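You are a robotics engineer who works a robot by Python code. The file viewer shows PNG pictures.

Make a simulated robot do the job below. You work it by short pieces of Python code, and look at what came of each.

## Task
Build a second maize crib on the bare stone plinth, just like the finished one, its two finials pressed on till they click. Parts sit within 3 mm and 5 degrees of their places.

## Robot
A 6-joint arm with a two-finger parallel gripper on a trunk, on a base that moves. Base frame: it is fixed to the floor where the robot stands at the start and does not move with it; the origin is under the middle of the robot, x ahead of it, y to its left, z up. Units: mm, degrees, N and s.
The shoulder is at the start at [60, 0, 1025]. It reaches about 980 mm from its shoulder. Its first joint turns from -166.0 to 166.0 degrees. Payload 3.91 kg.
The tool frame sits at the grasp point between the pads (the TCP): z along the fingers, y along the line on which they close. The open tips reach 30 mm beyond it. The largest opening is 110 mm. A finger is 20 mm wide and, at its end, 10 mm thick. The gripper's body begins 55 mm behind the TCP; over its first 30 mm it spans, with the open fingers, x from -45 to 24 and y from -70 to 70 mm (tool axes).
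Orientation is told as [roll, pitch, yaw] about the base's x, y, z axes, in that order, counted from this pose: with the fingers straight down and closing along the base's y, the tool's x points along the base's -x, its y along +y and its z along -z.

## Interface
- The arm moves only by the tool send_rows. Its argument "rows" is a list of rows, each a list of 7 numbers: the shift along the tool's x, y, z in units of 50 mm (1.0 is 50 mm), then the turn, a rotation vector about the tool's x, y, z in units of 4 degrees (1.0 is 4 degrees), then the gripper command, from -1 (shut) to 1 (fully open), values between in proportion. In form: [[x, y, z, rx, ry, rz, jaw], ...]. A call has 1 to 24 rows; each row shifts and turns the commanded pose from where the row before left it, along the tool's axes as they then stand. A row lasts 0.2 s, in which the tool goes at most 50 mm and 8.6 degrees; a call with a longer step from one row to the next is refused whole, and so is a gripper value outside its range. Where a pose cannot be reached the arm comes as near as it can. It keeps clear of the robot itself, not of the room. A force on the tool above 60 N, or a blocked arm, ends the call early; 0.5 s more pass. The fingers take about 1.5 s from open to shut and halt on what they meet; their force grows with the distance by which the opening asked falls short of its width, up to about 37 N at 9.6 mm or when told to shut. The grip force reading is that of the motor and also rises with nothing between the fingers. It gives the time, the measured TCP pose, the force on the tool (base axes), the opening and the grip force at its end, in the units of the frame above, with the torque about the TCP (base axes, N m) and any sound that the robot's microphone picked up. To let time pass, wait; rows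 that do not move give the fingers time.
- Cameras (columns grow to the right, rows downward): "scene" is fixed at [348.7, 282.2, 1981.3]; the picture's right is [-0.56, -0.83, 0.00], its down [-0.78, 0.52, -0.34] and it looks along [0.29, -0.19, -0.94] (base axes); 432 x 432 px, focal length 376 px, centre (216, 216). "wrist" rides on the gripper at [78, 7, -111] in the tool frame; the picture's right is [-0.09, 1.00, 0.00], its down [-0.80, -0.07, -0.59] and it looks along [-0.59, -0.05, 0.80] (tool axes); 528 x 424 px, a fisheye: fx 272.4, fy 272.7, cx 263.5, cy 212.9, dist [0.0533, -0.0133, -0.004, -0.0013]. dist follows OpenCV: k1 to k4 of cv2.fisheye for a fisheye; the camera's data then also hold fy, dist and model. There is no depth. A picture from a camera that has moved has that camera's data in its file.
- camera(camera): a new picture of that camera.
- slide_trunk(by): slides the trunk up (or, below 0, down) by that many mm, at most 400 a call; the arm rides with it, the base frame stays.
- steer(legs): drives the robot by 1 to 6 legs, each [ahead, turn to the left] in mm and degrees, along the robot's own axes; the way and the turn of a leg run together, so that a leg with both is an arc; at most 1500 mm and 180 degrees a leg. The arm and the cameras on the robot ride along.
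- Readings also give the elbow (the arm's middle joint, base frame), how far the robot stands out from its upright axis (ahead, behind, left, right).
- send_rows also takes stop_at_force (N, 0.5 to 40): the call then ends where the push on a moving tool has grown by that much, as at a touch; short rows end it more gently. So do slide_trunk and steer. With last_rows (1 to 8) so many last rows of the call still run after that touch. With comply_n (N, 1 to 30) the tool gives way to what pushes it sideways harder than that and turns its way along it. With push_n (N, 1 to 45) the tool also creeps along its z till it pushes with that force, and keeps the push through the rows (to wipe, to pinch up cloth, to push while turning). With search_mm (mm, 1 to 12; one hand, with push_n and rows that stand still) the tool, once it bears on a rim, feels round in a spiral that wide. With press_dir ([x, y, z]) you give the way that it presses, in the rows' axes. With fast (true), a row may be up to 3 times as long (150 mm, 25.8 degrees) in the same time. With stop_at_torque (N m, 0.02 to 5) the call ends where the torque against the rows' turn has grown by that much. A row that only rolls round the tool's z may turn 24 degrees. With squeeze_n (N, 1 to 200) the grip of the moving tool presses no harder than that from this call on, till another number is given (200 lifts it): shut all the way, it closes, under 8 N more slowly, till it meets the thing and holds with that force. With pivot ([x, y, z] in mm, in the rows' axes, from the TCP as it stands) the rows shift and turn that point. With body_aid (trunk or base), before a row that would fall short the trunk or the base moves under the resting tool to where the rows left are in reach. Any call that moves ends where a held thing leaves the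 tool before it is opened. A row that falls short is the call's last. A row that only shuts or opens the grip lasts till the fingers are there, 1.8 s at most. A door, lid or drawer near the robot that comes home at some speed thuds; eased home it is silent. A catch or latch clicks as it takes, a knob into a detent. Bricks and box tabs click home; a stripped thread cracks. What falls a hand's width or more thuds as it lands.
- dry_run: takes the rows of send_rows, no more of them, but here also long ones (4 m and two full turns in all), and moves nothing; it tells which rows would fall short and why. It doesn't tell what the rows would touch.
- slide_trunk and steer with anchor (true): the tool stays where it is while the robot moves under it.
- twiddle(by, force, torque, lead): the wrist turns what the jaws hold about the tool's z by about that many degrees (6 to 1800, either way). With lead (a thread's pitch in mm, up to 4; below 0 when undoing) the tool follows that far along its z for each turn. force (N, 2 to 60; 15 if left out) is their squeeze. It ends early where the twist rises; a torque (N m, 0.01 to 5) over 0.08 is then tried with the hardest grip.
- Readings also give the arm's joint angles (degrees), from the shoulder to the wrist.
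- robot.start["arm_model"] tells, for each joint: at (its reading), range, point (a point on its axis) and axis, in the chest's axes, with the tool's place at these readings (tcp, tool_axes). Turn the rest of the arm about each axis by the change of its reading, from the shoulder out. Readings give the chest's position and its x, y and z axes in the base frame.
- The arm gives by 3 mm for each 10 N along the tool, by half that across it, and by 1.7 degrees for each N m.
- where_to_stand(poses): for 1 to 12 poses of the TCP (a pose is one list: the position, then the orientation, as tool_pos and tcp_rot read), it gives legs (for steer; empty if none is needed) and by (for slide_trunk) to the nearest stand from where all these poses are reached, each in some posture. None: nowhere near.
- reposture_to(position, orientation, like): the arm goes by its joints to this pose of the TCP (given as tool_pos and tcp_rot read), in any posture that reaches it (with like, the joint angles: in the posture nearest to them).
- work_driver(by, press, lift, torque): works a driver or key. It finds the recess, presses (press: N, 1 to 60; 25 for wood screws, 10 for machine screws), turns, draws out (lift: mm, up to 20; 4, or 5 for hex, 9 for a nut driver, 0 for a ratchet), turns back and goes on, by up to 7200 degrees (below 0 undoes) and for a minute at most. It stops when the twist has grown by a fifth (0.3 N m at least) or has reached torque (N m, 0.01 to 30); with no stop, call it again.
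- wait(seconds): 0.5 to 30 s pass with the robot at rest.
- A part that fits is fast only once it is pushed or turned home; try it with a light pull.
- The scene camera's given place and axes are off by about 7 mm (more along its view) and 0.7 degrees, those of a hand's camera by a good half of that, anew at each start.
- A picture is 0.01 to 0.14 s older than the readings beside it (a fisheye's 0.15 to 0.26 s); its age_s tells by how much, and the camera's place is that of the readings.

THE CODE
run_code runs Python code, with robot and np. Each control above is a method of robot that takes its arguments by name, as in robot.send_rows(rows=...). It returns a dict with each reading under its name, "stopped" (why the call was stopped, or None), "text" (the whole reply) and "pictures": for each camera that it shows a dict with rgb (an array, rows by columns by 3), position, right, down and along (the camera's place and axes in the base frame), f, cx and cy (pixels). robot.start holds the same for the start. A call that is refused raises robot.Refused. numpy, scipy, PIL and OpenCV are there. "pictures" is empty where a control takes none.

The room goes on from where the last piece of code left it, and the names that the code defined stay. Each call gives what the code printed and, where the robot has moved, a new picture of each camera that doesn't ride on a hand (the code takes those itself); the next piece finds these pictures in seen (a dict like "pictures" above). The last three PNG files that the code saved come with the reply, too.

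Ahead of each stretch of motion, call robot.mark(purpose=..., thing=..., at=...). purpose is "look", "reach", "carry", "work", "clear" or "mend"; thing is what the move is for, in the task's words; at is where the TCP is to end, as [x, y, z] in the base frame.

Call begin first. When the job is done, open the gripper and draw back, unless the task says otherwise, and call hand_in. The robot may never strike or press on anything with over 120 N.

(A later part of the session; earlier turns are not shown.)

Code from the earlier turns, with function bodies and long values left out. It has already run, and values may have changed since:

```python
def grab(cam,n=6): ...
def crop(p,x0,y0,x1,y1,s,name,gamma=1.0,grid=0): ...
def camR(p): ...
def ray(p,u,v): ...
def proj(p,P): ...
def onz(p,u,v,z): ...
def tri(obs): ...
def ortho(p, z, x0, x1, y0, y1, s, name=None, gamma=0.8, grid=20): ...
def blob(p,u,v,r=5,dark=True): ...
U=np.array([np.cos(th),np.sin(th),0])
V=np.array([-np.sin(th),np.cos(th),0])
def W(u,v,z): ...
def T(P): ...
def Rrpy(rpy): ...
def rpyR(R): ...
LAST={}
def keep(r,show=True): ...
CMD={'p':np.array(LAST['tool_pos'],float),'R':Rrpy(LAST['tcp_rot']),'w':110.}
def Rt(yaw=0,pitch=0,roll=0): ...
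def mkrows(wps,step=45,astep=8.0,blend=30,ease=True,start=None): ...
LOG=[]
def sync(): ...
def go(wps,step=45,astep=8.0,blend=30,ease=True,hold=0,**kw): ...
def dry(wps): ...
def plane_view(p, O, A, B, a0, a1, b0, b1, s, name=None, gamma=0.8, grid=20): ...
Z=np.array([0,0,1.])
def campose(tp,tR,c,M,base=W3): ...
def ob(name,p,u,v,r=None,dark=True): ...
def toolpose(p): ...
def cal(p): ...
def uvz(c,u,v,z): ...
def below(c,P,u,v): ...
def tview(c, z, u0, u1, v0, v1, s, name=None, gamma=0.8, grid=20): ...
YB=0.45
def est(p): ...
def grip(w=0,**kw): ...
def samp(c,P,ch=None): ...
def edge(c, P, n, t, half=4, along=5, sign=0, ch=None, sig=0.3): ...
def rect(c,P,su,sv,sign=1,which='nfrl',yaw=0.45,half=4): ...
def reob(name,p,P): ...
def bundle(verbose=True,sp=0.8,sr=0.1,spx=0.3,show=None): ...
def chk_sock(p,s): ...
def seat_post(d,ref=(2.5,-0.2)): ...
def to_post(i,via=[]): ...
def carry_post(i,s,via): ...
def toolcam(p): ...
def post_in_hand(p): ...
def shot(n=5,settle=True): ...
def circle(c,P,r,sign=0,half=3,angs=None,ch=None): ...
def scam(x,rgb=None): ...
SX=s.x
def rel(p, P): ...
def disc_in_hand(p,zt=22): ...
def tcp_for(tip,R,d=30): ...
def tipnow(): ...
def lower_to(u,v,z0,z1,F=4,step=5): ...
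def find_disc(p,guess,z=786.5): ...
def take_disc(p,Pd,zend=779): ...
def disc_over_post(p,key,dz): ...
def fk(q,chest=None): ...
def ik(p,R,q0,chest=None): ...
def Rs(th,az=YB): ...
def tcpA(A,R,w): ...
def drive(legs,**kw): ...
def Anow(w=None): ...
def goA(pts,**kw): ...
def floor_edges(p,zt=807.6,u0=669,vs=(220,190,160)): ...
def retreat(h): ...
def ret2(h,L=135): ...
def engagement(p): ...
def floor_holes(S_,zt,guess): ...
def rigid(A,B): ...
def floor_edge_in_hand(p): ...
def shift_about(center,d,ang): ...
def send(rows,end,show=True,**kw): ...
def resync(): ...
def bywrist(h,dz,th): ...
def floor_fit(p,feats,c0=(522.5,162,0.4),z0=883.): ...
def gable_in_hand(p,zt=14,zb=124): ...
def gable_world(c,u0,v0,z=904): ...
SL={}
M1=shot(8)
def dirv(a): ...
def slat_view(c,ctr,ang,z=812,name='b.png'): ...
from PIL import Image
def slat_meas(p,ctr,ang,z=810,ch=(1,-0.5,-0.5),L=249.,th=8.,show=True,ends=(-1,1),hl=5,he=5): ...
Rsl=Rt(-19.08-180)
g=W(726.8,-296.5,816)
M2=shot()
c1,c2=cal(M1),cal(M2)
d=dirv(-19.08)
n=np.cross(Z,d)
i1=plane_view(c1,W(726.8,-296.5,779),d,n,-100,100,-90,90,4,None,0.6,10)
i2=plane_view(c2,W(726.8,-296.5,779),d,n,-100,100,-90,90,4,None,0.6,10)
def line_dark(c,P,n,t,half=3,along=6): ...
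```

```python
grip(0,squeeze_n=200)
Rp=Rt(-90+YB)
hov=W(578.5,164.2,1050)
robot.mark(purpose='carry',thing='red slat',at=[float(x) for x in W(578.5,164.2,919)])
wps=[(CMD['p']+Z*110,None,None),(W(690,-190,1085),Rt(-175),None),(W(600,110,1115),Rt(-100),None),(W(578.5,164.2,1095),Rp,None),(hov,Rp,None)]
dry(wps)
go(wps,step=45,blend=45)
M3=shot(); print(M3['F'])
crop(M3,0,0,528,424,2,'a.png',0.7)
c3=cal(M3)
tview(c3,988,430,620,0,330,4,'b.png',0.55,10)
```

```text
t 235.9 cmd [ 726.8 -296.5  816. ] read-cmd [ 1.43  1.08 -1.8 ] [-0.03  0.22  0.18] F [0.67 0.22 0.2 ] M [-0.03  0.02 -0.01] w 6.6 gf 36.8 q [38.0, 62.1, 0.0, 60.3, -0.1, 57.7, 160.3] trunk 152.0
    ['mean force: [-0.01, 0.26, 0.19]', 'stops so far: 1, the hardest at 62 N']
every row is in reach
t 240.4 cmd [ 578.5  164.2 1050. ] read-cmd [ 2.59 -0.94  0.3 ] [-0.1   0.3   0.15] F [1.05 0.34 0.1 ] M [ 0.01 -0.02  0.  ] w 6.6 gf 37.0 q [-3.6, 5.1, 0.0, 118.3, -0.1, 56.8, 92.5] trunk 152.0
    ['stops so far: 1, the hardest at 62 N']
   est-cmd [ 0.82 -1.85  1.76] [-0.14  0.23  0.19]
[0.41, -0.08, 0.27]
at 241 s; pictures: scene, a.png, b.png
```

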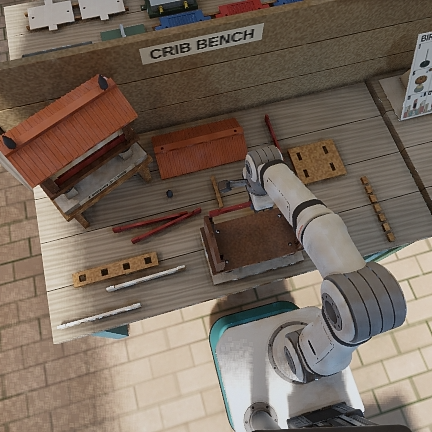

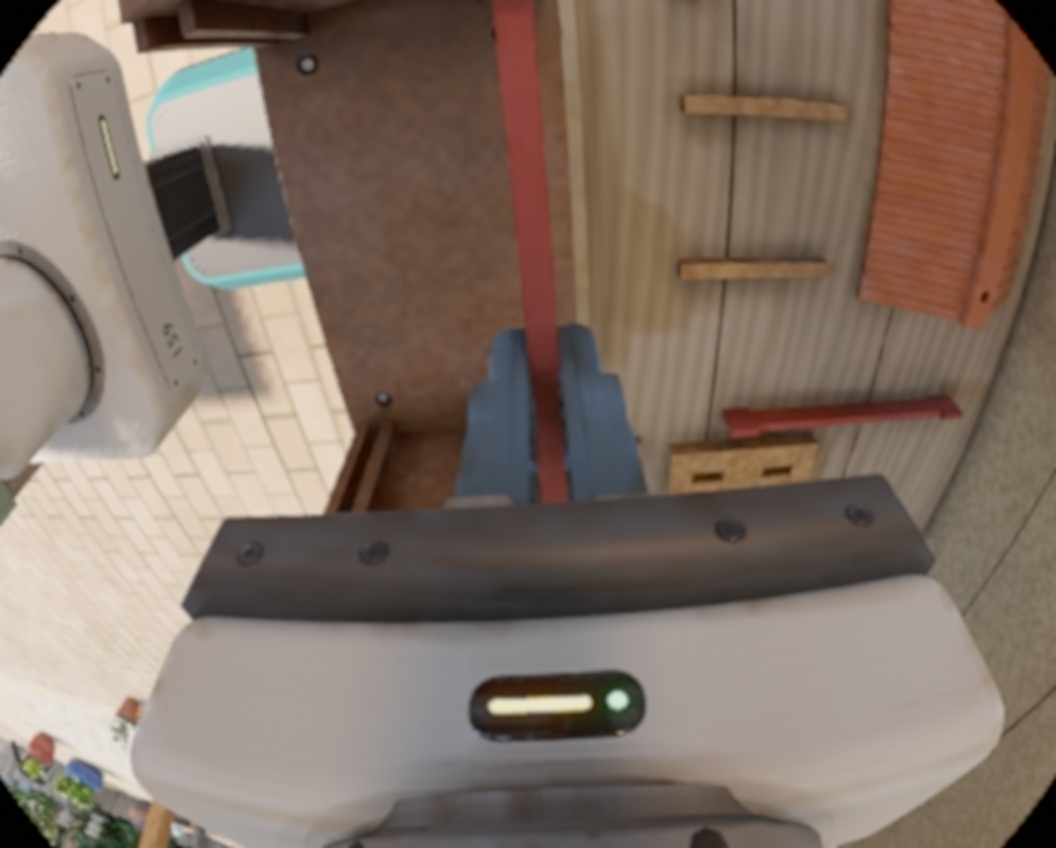

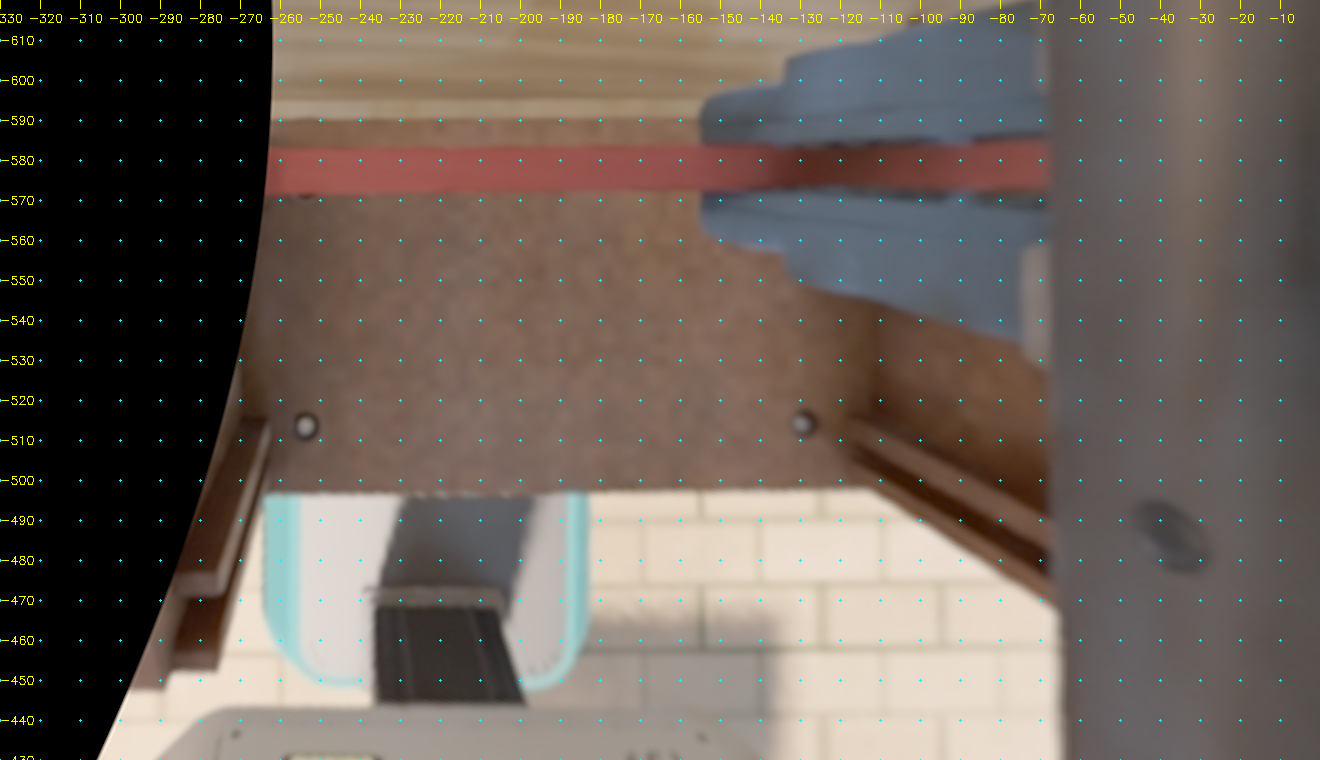

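```python
x,Pw=floor_fit(M3,['hNL','hNR'])
print('tp',T(c3['tp']))
for v in (120,180,240):
    print(v,[round(u+edge(c3,W(u,v,x[3]),U,V,4,10,0),2) for u in (447.5,597)])
tview(c3,988,435,500,265,310,14,'a.png',0.55,5)
crop(M3,50,0,170,45,10,'b.png',0.55,10)
sc=grab('scene',6); cs=scam(SX,sc['rgb'])
crop(sc,190,185,320,295,8,'s.png',0.6,10)
```

```text
floor [521.1  161.72   0.29 881.89] res [-0.02 -0.1   0.01  0.15]
tp [ 579.32  162.35 1051.76]
120 [np.float64(446.23), np.float64(596.85)]
180 [np.float64(444.55), np.float64(596.57)]
240 [np.float64(445.27), np.float64(596.16)]
at 241 s; pictures: a.png, b.png, s.png
```

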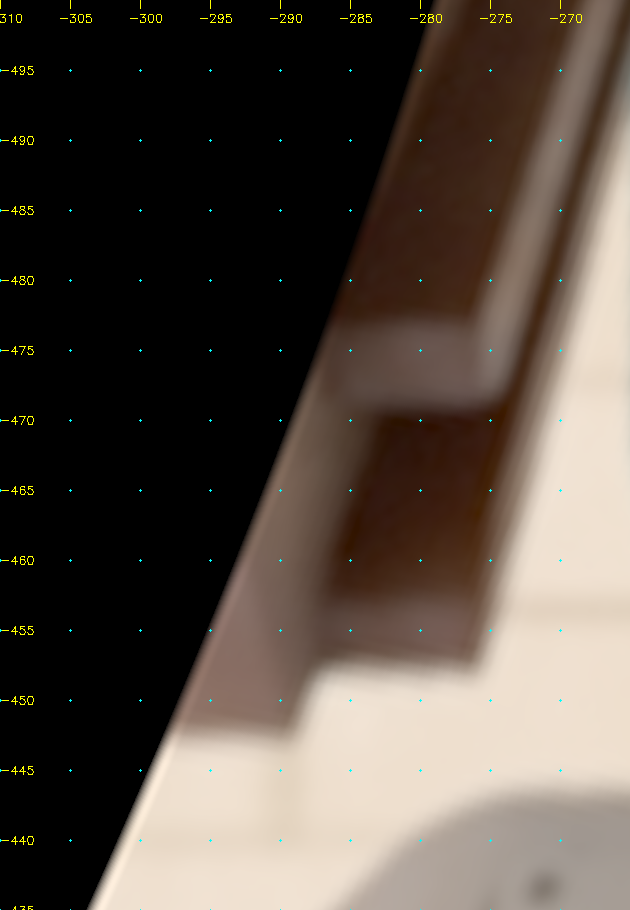

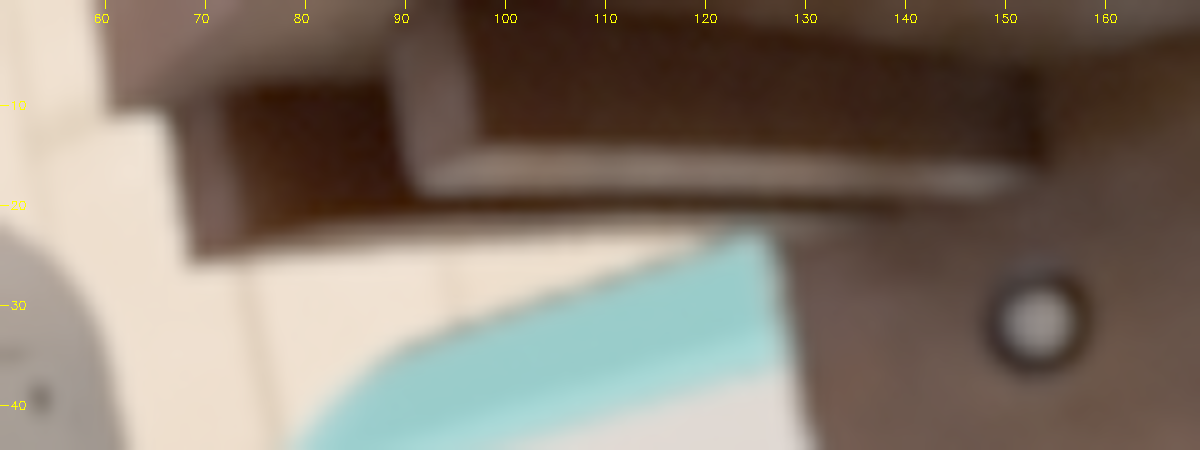

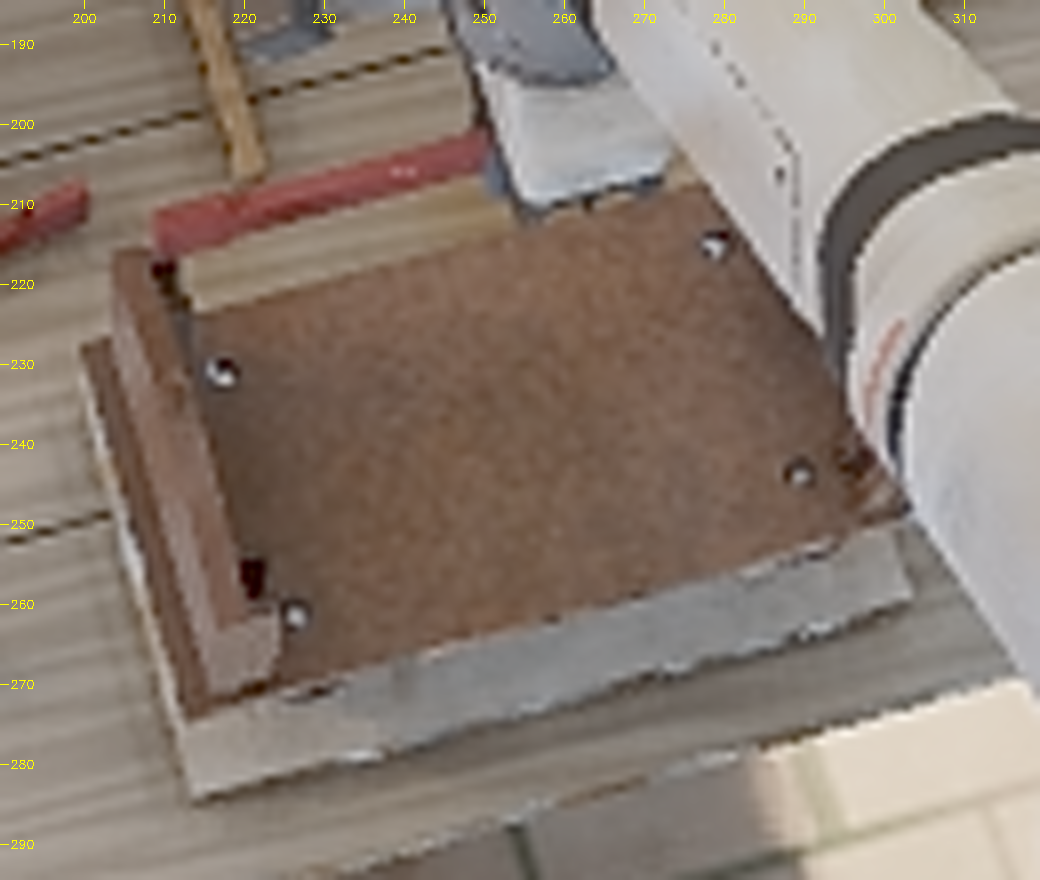

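```python
r=go([(W(576.5,165.4,1043),None,None),(W(576.5,165.4,1005),None,None)],step=5,blend=0,ease=False,stop_at_force=2.5)
M4=shot(); print(M4['F'],T(LAST['moment']))
crop(M4,0,0,528,424,2,'a.png',0.7)
x,Pw=floor_fit(M4,['hNL','hNR']); print(T(cal(M4)['tp']))
sc=grab('scene',6)
crop(sc,190,185,320,295,8,'s.png',0.6,10)
```

```text
t 243.7 cmd [ 576.5  165.4 1008. ] read-cmd [1.95 0.15 0.  ] [-0.1  -0.    0.05] F [ 0.47 -0.48 -0.5 ] M [-0.01 -0.03  0.  ] w 6.6 gf 37.3 q [-3.9, 8.0, 0.0, 122.2, -0.1, 49.8, 93.0] trunk 152.0
    ['stops so far: 1, the hardest at 62 N', "stopped in row 10: the force on the tool changed by as much as was asked; the commanded pose now lies on the row's line, as far along as the tool got"]
   est-cmd [ 1.99 -0.79  0.82] [-0.1   0.05  0.08]
[0.05, -0.21, 0.02] [-0.03  0.02  0.03]
floor [522.57 161.84   0.32 881.58] res [-0.02 -0.09  0.01  0.15]
[ 578.49  164.61 1008.82]
at 244 s; pictures: scene, a.png, s.png
```

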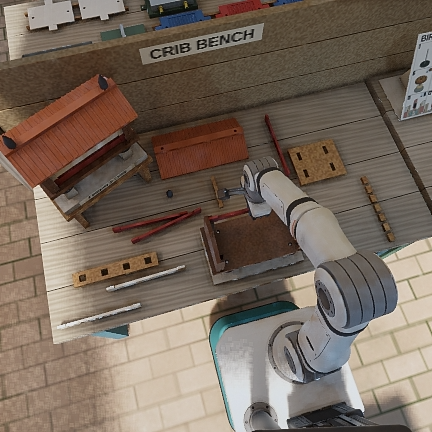

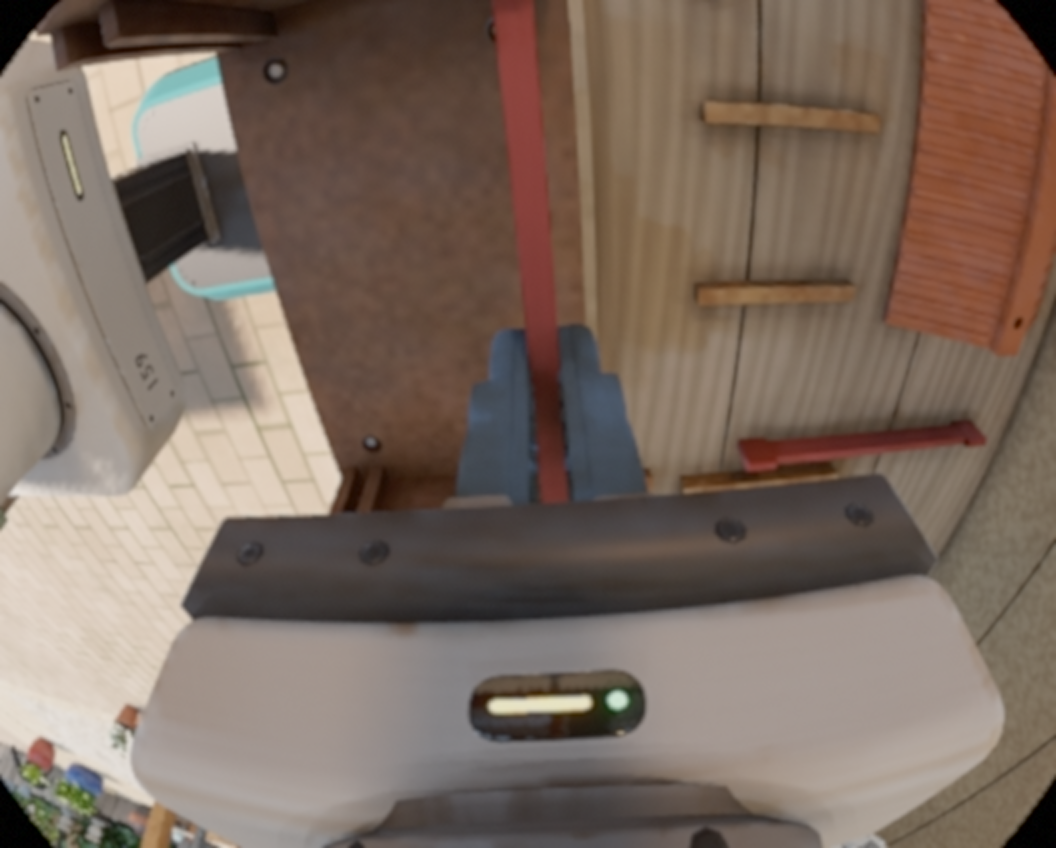

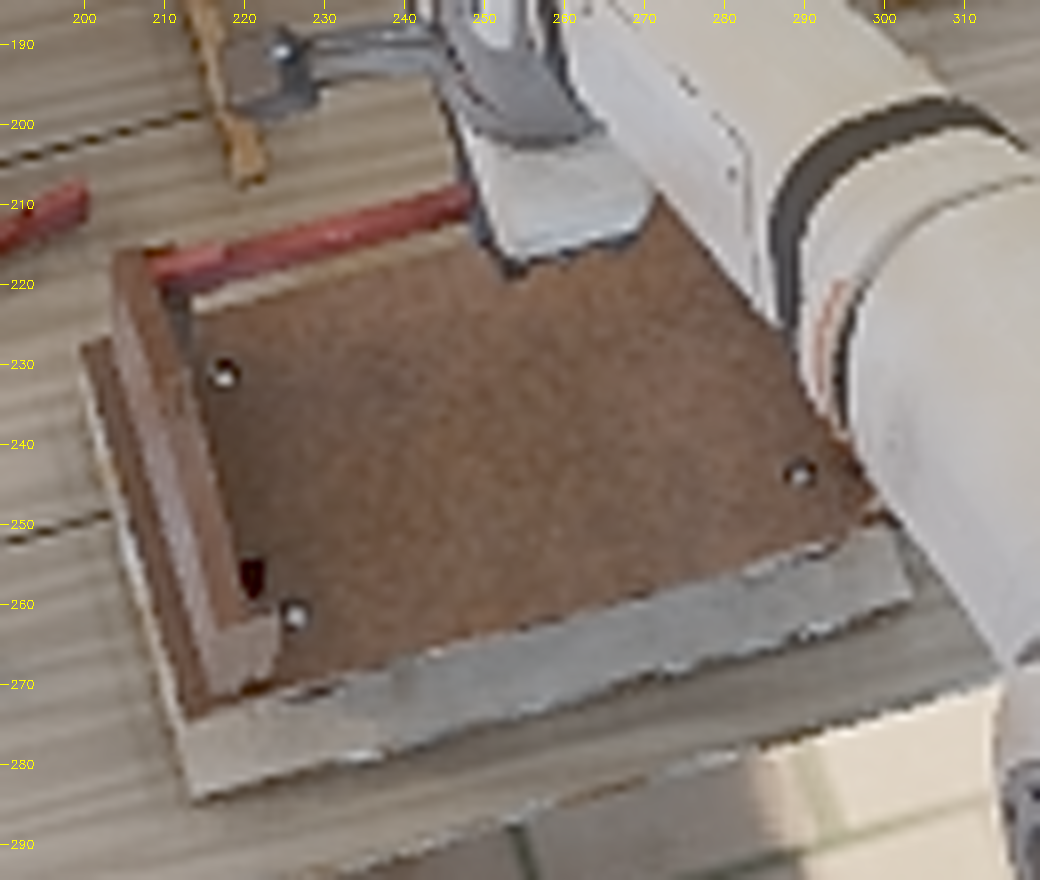

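```python
r=go([(W(576.6,164.8,998),None,None),(W(576.8,164.8,914),None,None)],step=5,blend=0,ease=False,stop_at_force=4)
M5=shot(); print(M5['F'],T(LAST['moment']))
crop(M5,0,0,528,424,2,'a.png',0.7)
sc=grab('scene',6)
crop(sc,190,185,320,295,8,'s.png',0.6,10)
```

```text
t 248.0 cmd [576.75 164.8  936.6 ] read-cmd [0.73 0.86 0.  ] [-0.1   0.1   0.05] F [ 1.17 -0.04  0.1 ] M [0.02 0.02 0.01] w 6.6 gf 36.9 q [-3.8, 15.0, 0.0, 126.7, -0.1, 38.3, 92.9] trunk 152.0
    ['stops so far: 1, the hardest at 62 N', "stopped in row 17: the force on the tool changed by as much as was asked; the commanded pose now lies on the row's line, as far along as the tool got"]
   est-cmd [ 0.7   0.53 -0.09] [-0.09 -0.01  0.03]
[0.72, -0.31, -0.47] [0.01 0.03 0.02]
at 249 s; pictures: scene, a.png, s.png
```

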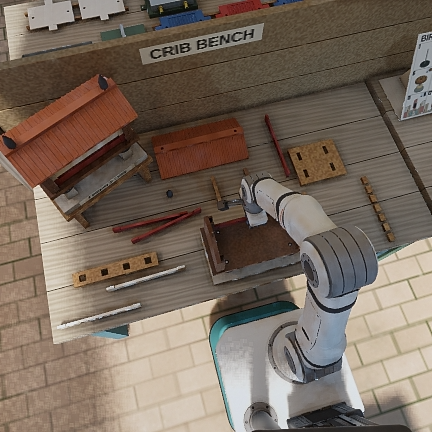

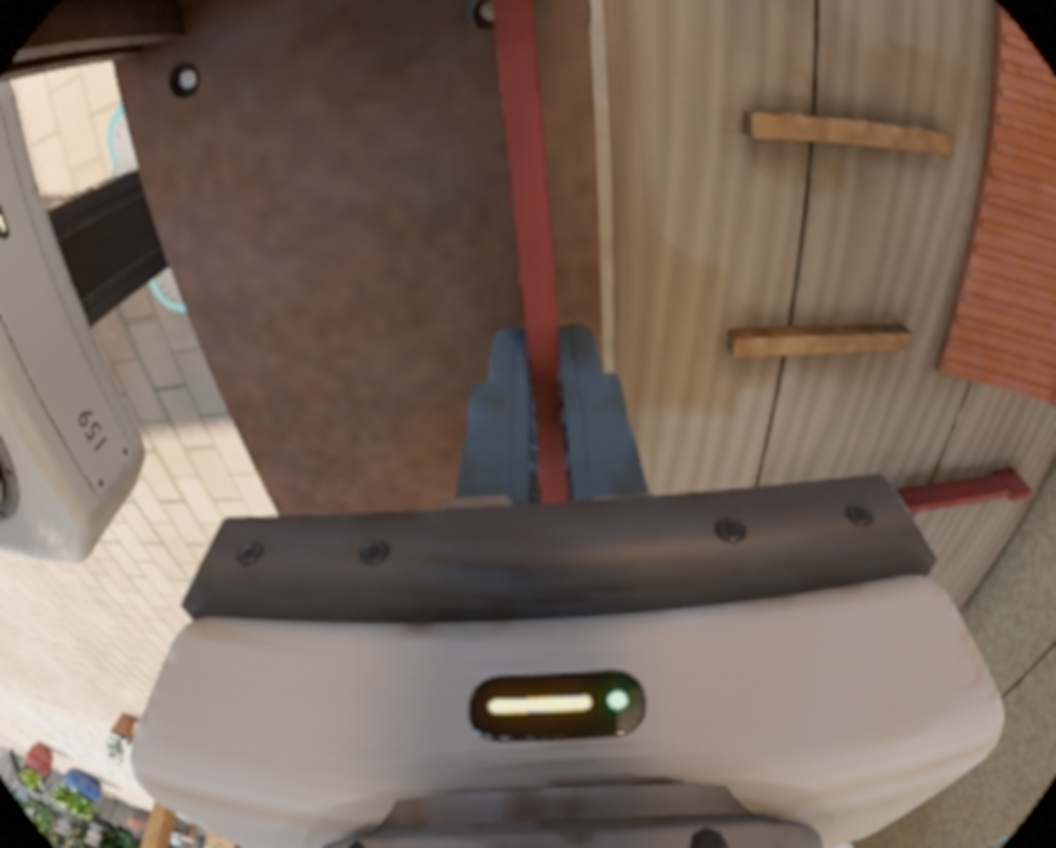

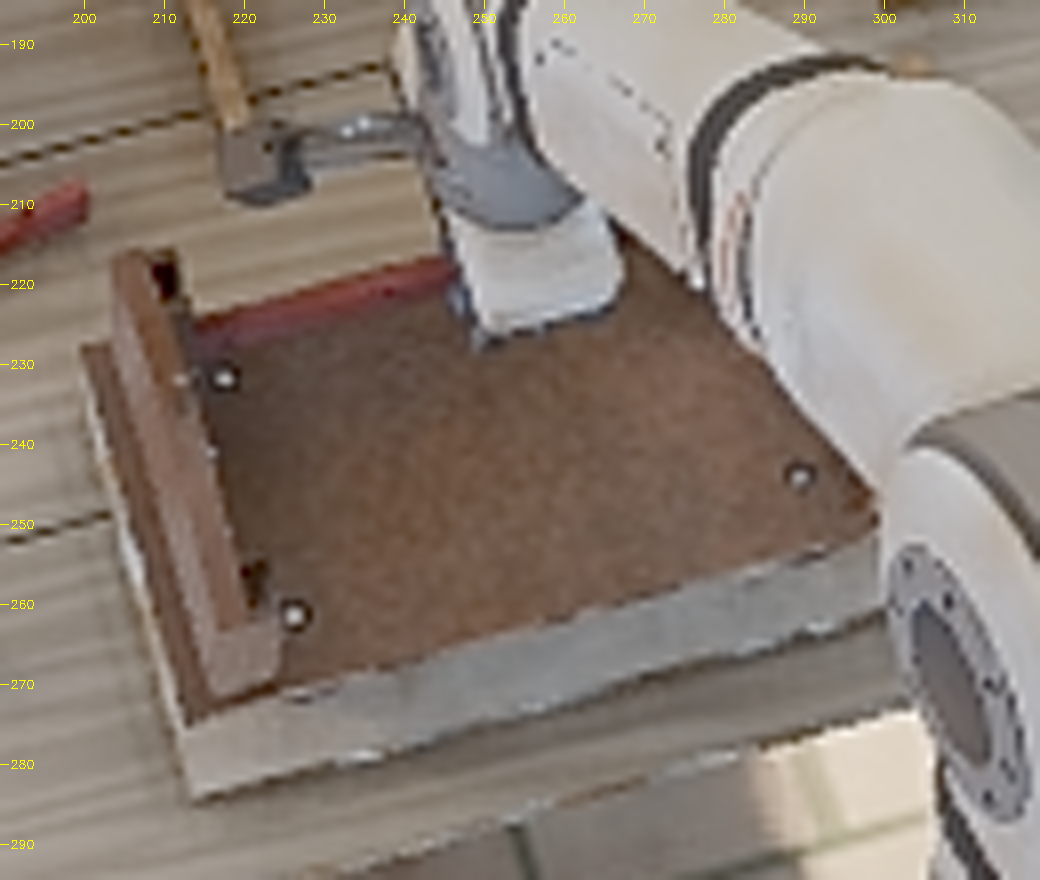

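```python
c4=cal(M4);c5=cal(M5)
ims=[]
for c in (c3,c4):
    ims.append(plane_view(c,W(0,46.5,0),U,Z,440,500,870,960,9,None,0.5,5))
Image.fromarray(np.hstack(ims)).save('a.png')
ims=[]
for c in (c3,c4,c5):
    ims.append(plane_view(c,W(0,276.5,0),U,Z,440,500,870,960,9,None,0.5,5))
Image.fromarray(np.hstack(ims)).save('b.png')
print(len(LOG))
print(LAST['text'])
```

```text
69
time_s: 248.5
tool_pos: [600.4, -20.9, 936.3]
tcp_rot: [0.0, -0.1, -107.5]
force: [0.8, 0.1, -0.3]
mean force: [0.72, -0.31, -0.47]
moment: [0.02, 0.02, 0.02]
gripper_width: 6.6
grip_force: 37.2
joint angles: [-3.8, 15.1, 0.0, 126.7, -0.1, 38.3, 92.9]
elbow: [348.0, 44.0, 1409.2]
trunk travel left (down, up): [-458.0, 152.0]
robot x, y, heading: [157.8, 99.9, -18.2]
stands out: [515.0, 260.0, 263.0, 263.0]
chest position: [156.8, 99.3, 1033.3]
chest axes: [[0.9483, -0.3172, -0.0001], [0.3172, 0.9483, 0.0], [0.0001, 0.0, 1.0]]
stops so far: 1, the hardest at 62 N
at 249 s; pictures: a.png, b.png
```

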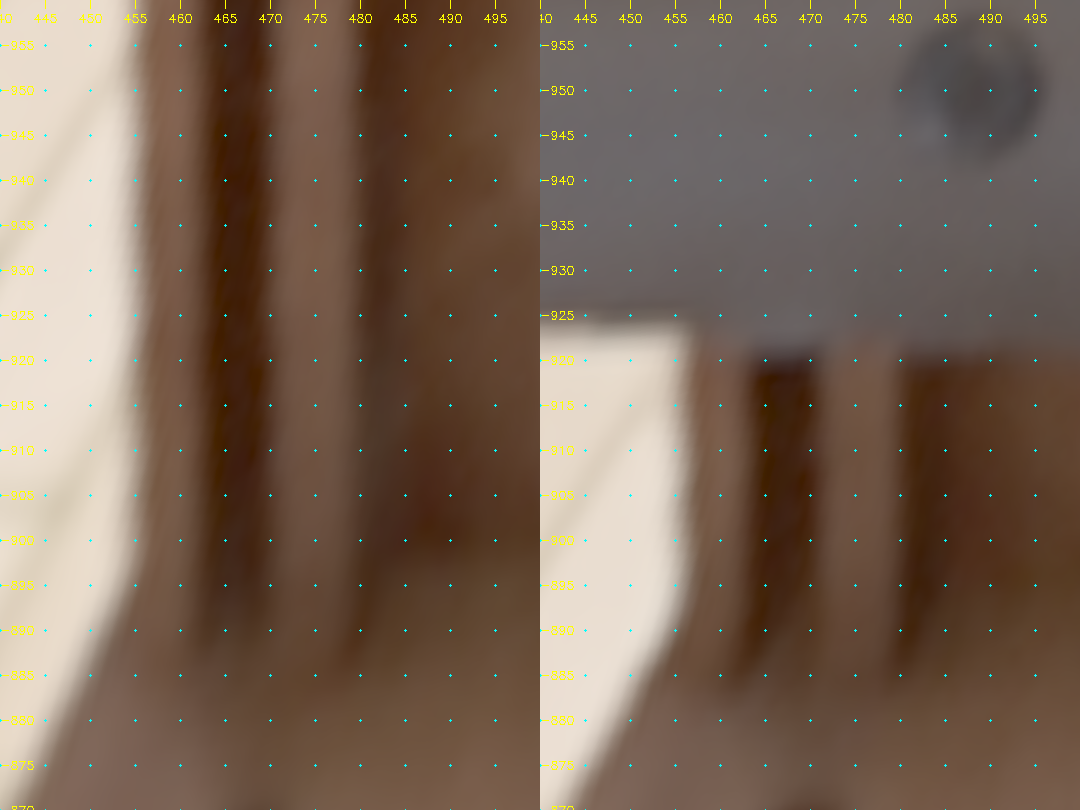

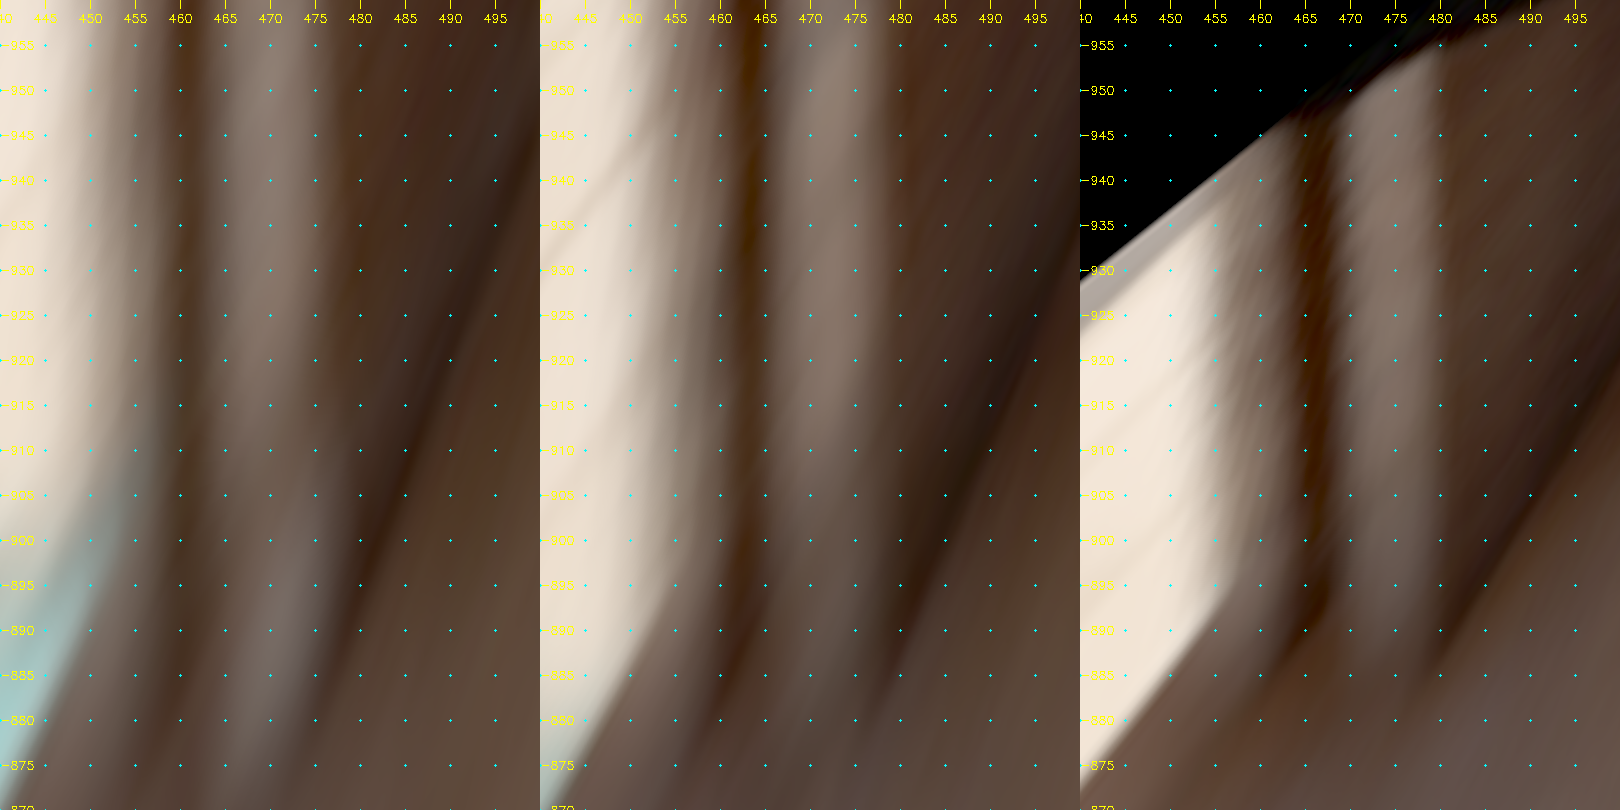

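```python
def held_lat(p,z=11.5):
    # lateral place of the held slat's top edge in the tool frame
    c=cal(p); X,Y,Zt=c['tR'].T; out=[]
    for s in (25,55,85):
        Q=c['tp']+X*s+Zt*z
        a=edge(c,Q+Y*4,Y,X,2.5,5,0); b=edge(c,Q-Y*4,-Y,X,2.5,5,0); out.append((round((a-b)/2,2),round(8+a+b,2)))
    return out
for p in (M3,M4,M5): print(held_lat(p))
for p in (M3,M4,M5):
    c=cal(p); P,r=circle(c,W(474,261.5,882),5.9,1,2.5); print('hNL',T(P),r,'tp',T(c['tp']),'far edge',[round(597.5+edge(c,W(597.5,v,882),U,V,4,10,0),2) for v in (190,220,250)])
```

```text
[(np.float64(-0.16), np.float64(8.15)), (np.float64(0.48), np.float64(7.37)), (np.float64(-0.05), np.float64(7.63))]
[(np.float64(-0.2), np.float64(8.12)), (np.float64(-0.17), np.float64(6.88)), (np.float64(-0.0), np.float64(7.78))]
[(np.float64(-0.02), np.float64(7.52)), (np.float64(-0.16), np.float64(7.28)), (np.float64(-0.27), np.float64(7.62))]
hNL [472.64 261.36 882.  ] 5.928748334964945 tp [ 579.32  162.35 1051.76] far edge [np.float64(596.47), np.float64(596.25), np.float64(596.2)]
hNL [474.2  261.45 882.  ] 5.870271704586336 tp [ 578.49  164.61 1008.82] far edge [np.float64(597.79), np.float64(597.61), np.float64(597.46)]
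hNL [473.7  262.55 882.  ] 5.924856492655673 tp [577.44 165.33 936.51] far edge [np.float64(596.88), np.float64(596.79), np.float64(596.82)]
at 249 s; pictures: none, as the robot has not moved
```

```python
r=go([(W(577.4,164.4,934),None,None),(W(577.5,164.4,915),None,None)],step=3.5,blend=0,ease=False,stop_at_force=6)
M6=shot(); print(M6['F'],T(LAST['moment']))
c=cal(M6); P,r=circle(c,W(474,261.5,882),5.9,1,2.5); print('hNL',T(P),r,'tp',T(c['tp']),held_lat(M6))
crop(M6,0,0,528,424,2,'a.png',0.7)
```

```text
t 250.5 cmd [577.47 164.4  920.  ] read-cmd [0.75 0.24 0.  ] [-0.1  -0.    0.05] F [-0.28  0.54  0.  ] M [-0.04  0.01  0.  ] w 6.6 gf 36.9 q [-3.8, 17.2, 0.0, 127.1, -0.1, 35.7, 92.9] trunk 152.0
    ['stops so far: 1, the hardest at 62 N', "stopped in row 7: the force on the tool changed by as much as was asked; the commanded pose now lies on the row's line, as far along as the tool got"]
   est-cmd [ 1.12 -0.75  0.24] [-0.04  0.03  0.03]
[0.02, 0.02, 0.58] [-0.14  0.02 -0.04]
hNL [473.08 261.08 882.  ] 5.953837338909999 tp [578.59 163.65 920.23] [(np.float64(-0.01), np.float64(7.96)), (np.float64(-0.16), np.float64(7.73)), (np.float64(-0.22), np.float64(7.69))]
at 251 s; pictures: scene, a.png
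```

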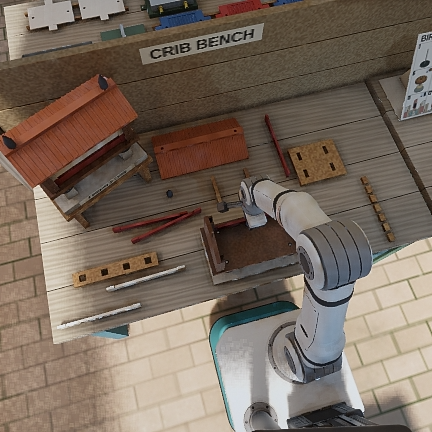

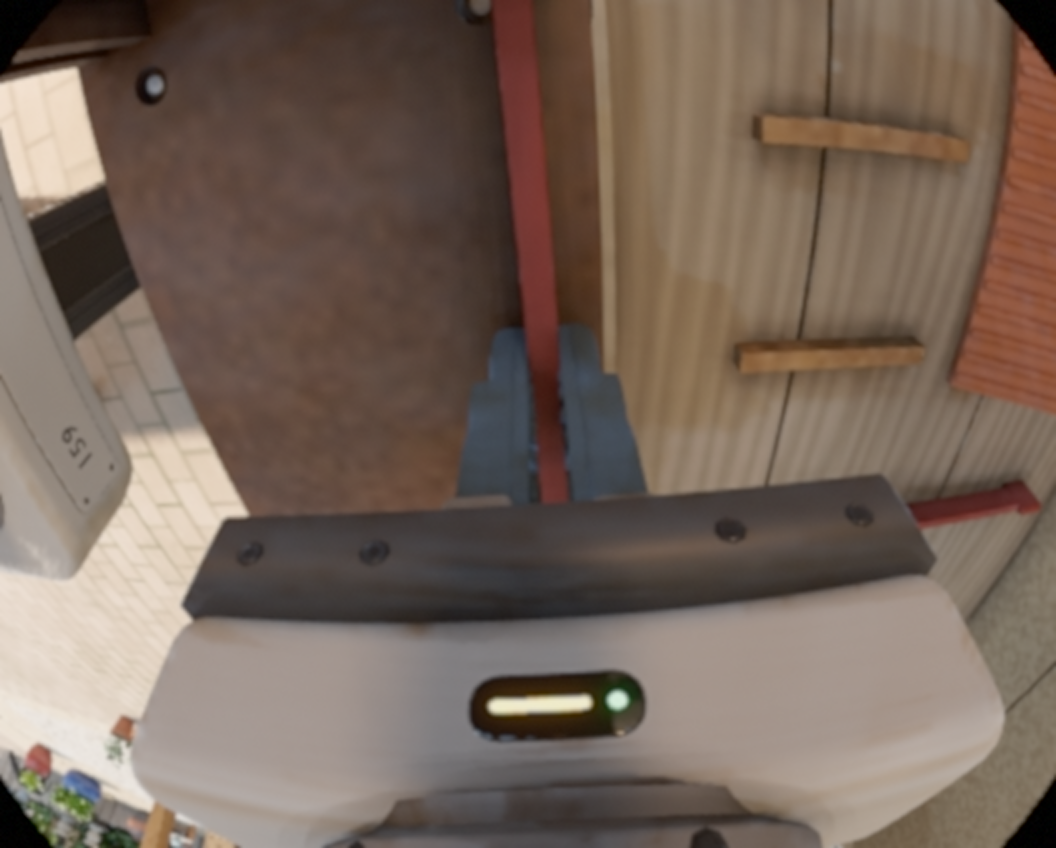

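```python
robot.mark(purpose='clear',thing='red slat',at=[float(x) for x in W(577.5,164.4,975)])
grip(26,show=False)
ctr,ang=SL['C']; Rsl=Rt(ang)
hv=W(ctr[0],ctr[1],1000)-dirv(ang)*25
robot.mark(purpose='reach',thing='red slat',at=[float(x) for x in W(ctr[0],ctr[1],816)])
wps=[(W(577.5,164.4,990),None,None),(W(670,130,1015),Rt(-65),30),(hv,Rsl,30)]
dry(wps)
go(wps,step=45,blend=35)
N1=shot(); crop(N1,0,0,528,424,2,'a.png',0.7)
cN=cal(N1); slat_view(cN,ctr[:2],ang,809.5,'b.png')
sc=grab('scene',6)
crop(sc,190,185,320,295,8,'s.png',0.6,10)
```

```text
every row is in reach
t 255.1 cmd [ 826.7   -34.34 1000.  ] read-cmd [ 0.92  0.95 -0.9 ] [0.4  0.09 0.01] F [-0.88  0.45 -0.5 ] M [ 0.03 -0.   -0.01] w 30.4 gf 0.0 q [14.8, 45.2, 0.0, 63.8, 0.3, 71.2, -14.7] trunk 152.0
    ['stops so far: 1, the hardest at 62 N']
   est-cmd [ 0.55  0.14 -0.8 ] [ 0.26 -0.03  0.06]
at 256 s; pictures: scene, a.png, b.png, s.png
```

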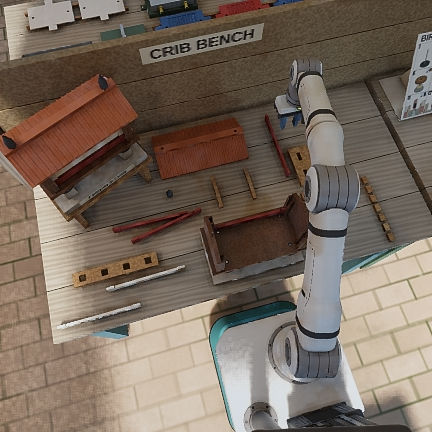

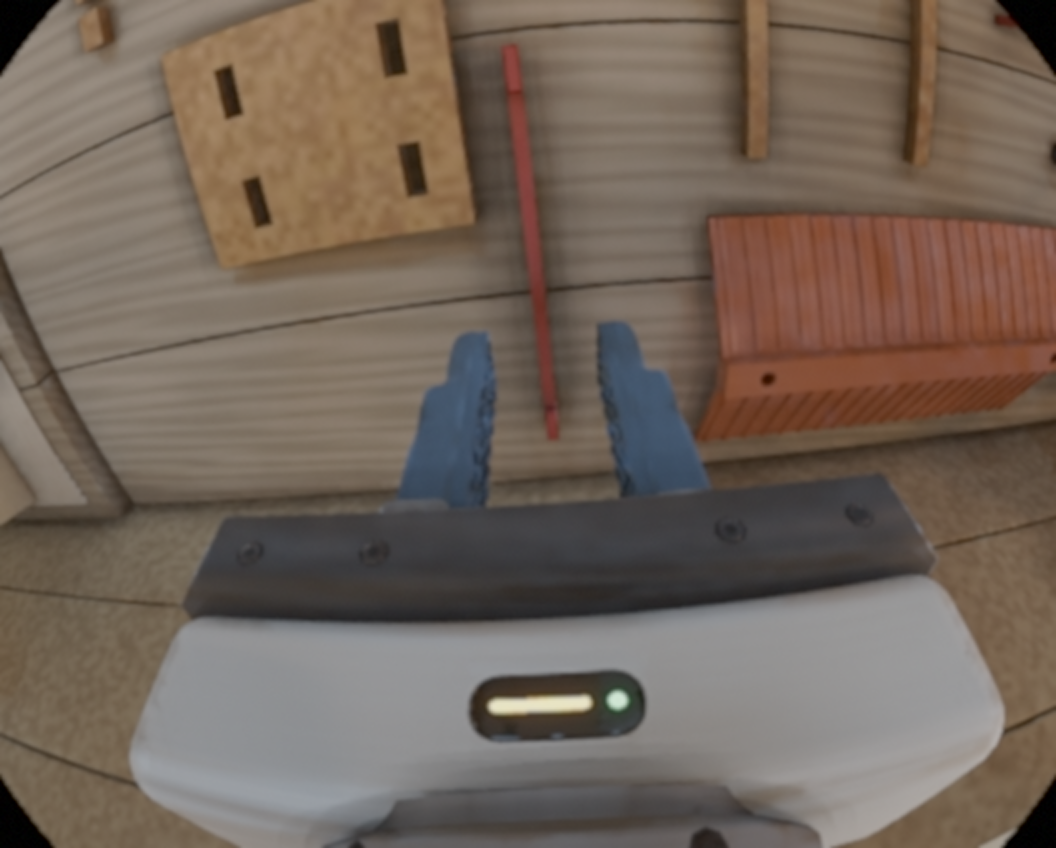

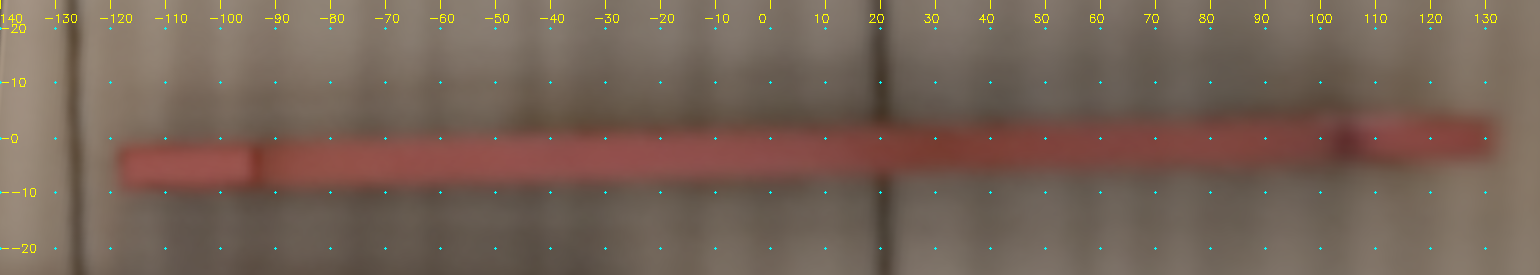

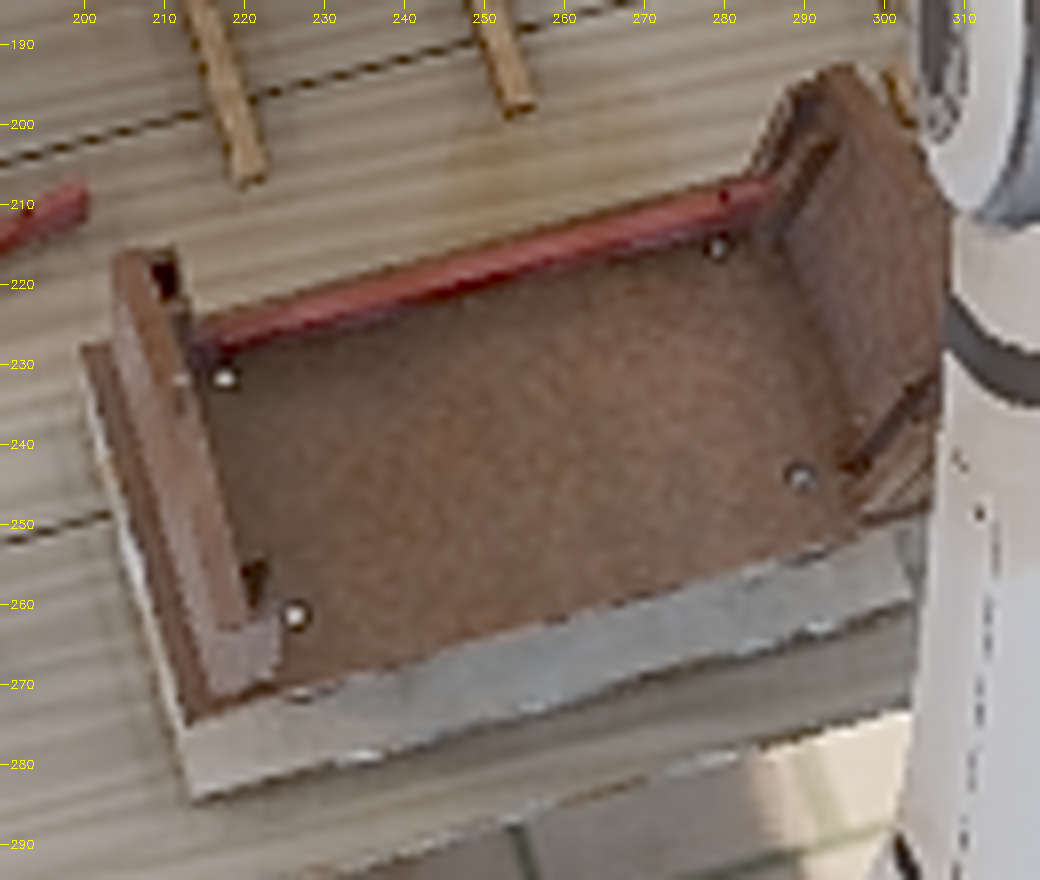

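```python
for z in (809,810): slat_meas(N1,(858,-37.5),0.5,z)
PC,aC,LC=slat_meas(N1,(858,-37.5),0.5,809.5)
gc=rel(N1,PC); print(gc)
def seam(c,u0,vs,z=779):
    out=[]
    for v in vs:
        u=u0
        for it in range(2): u+=line_dark(c,W(u,v,z),U,V,4)
        out.append(round(u,2))
    return np.array(out)
print(seam(cN,884,(-110,-90,0,20)))
Rsl=Rt(aC); g=W(gc[0],gc[1],816)
go([(g+Z*50,Rsl,30),(g,None,None)],step=40,blend=20)
N2=shot(); crop(N2,0,0,528,424,2,'a.png',0.7)
c2=cal(N2); print(seam(c2,884,(-110,-90,0,20)),T(c2['tp']),T(PC),held_lat(N2))
```

```text
z 809 ctr [858.   -37.58 809.8 ] ang 0.47 L 250.55 th [np.float64(7.84), np.float64(7.54)] cam along/lat/up -109.7 6.8 301.9
z 810 ctr [857.64 -37.57 810.8 ] ang 0.47 L 249.72 th [np.float64(7.82), np.float64(7.51)] cam along/lat/up -109.3 6.7 300.9
z 809.5 ctr [857.82 -37.57 810.3 ] ang 0.47 L 250.13 th [np.float64(7.83), np.float64(7.52)] cam along/lat/up -109.5 6.8 301.4
[857.82 -37.57 810.3 ]
[885.16 884.96 883.92 883.75]
t 257.2 cmd [857.82 -37.57 816.  ] read-cmd [ 1.12  1.64 -0.7 ] [ 0.1  -0.4   0.03] F [-0.39 -0.76  0.9 ] M [ 0.01  0.06 -0.01] w 30.4 gf 0.0 q [14.3, 61.9, 0.0, 60.7, 0.2, 57.1, -15.3] trunk 152.0
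    ['stops so far: 1, the hardest at 62 N']
   est-cmd [ 1.86  0.31 -0.41] [ 0.14 -0.36 -0.01]
[885.48 885.48 885.32 884.11] [859.68 -37.26 815.59] [858.37 -37.43 809.5 ] [(np.float64(0.29), np.float64(7.88)), (np.float64(0.17), np.float64(7.35)), (np.float64(0.13), np.float64(7.45))]
at 258 s; pictures: scene, a.png
```

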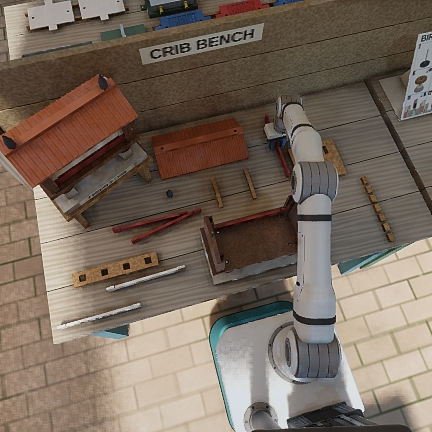

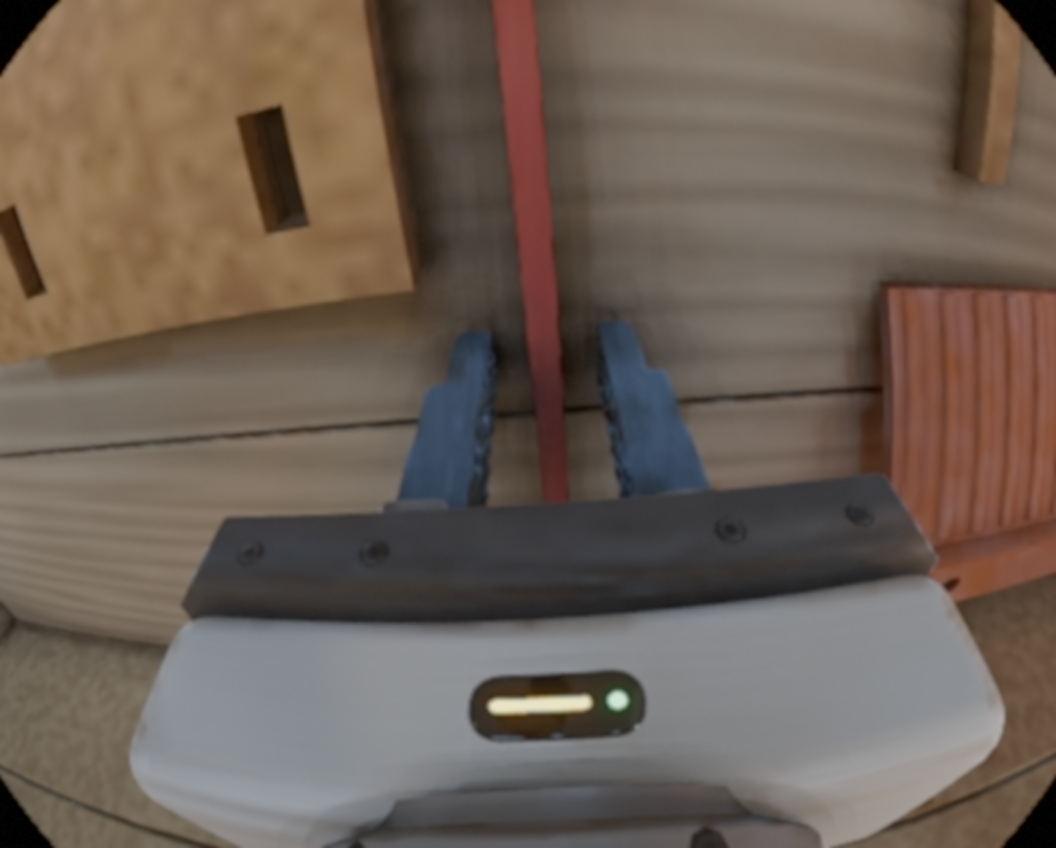

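```python
grip(0)
robot.mark(purpose='carry',thing='red slat',at=[float(x) for x in W(465.3,161.2,920)])
hov=W(465.3,161.2,1050)
wps=[(CMD['p']+Z*120,None,None),(W(730,50,1085),Rt(-35),None),(W(570,150,1110),Rt(-85),None),(W(470,161.2,1108),Rp,None),(hov,Rp,None)]
dry(wps+[(W(465.3,161.2,917),None,None)])
go(wps,step=45,blend=40)
N3=shot(); print(N3['F'])
crop(N3,0,0,528,424,2,'a.png',0.7)
c3=cal(N3)
tview(c3,882,430,620,20,330,4,'b.png',0.55,10)
print(held_lat(N3),T(c3['tp']))
```

```text
t 258.6 cmd [857.82 -37.57 816.  ] read-cmd [ 1.78  0.28 -0.5 ] [ 0.1  -0.4   0.03] F [-0.57  0.13  0.5 ] M [-0.04 -0.    0.01] w 7.1 gf 37.2 q [14.3, 62.0, 0.0, 60.6, 0.2, 57.2, -15.4] trunk 152.0
    ['mean force: [-0.3, 0.12, 0.13]', 'stops so far: 1, the hardest at 62 N']
every row is in reach
t 262.9 cmd [ 465.3  161.2 1050. ] read-cmd [ 0.23  0.78 -0.2 ] [0.2  0.   0.35] F [-0.19  0.25 -0.2 ] M [0.01 0.03 0.01] w 7.1 gf 36.8 q [-4.1, -10.9, 0.0, 135.3, 0.2, 55.6, 92.7] trunk 152.0
    ['stops so far: 1, the hardest at 62 N']
   est-cmd [-0.33 -1.   -0.56] [0.16 0.05 0.3 ]
[0.19, -0.27, 0.04]
[(np.float64(0.23), np.float64(6.78)), (np.float64(-0.07), np.float64(6.95)), (np.float64(-0.02), np.float64(7.51))] [ 464.97  160.2  1049.44]
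at 263 s; pictures: scene, a.png, b.png
```

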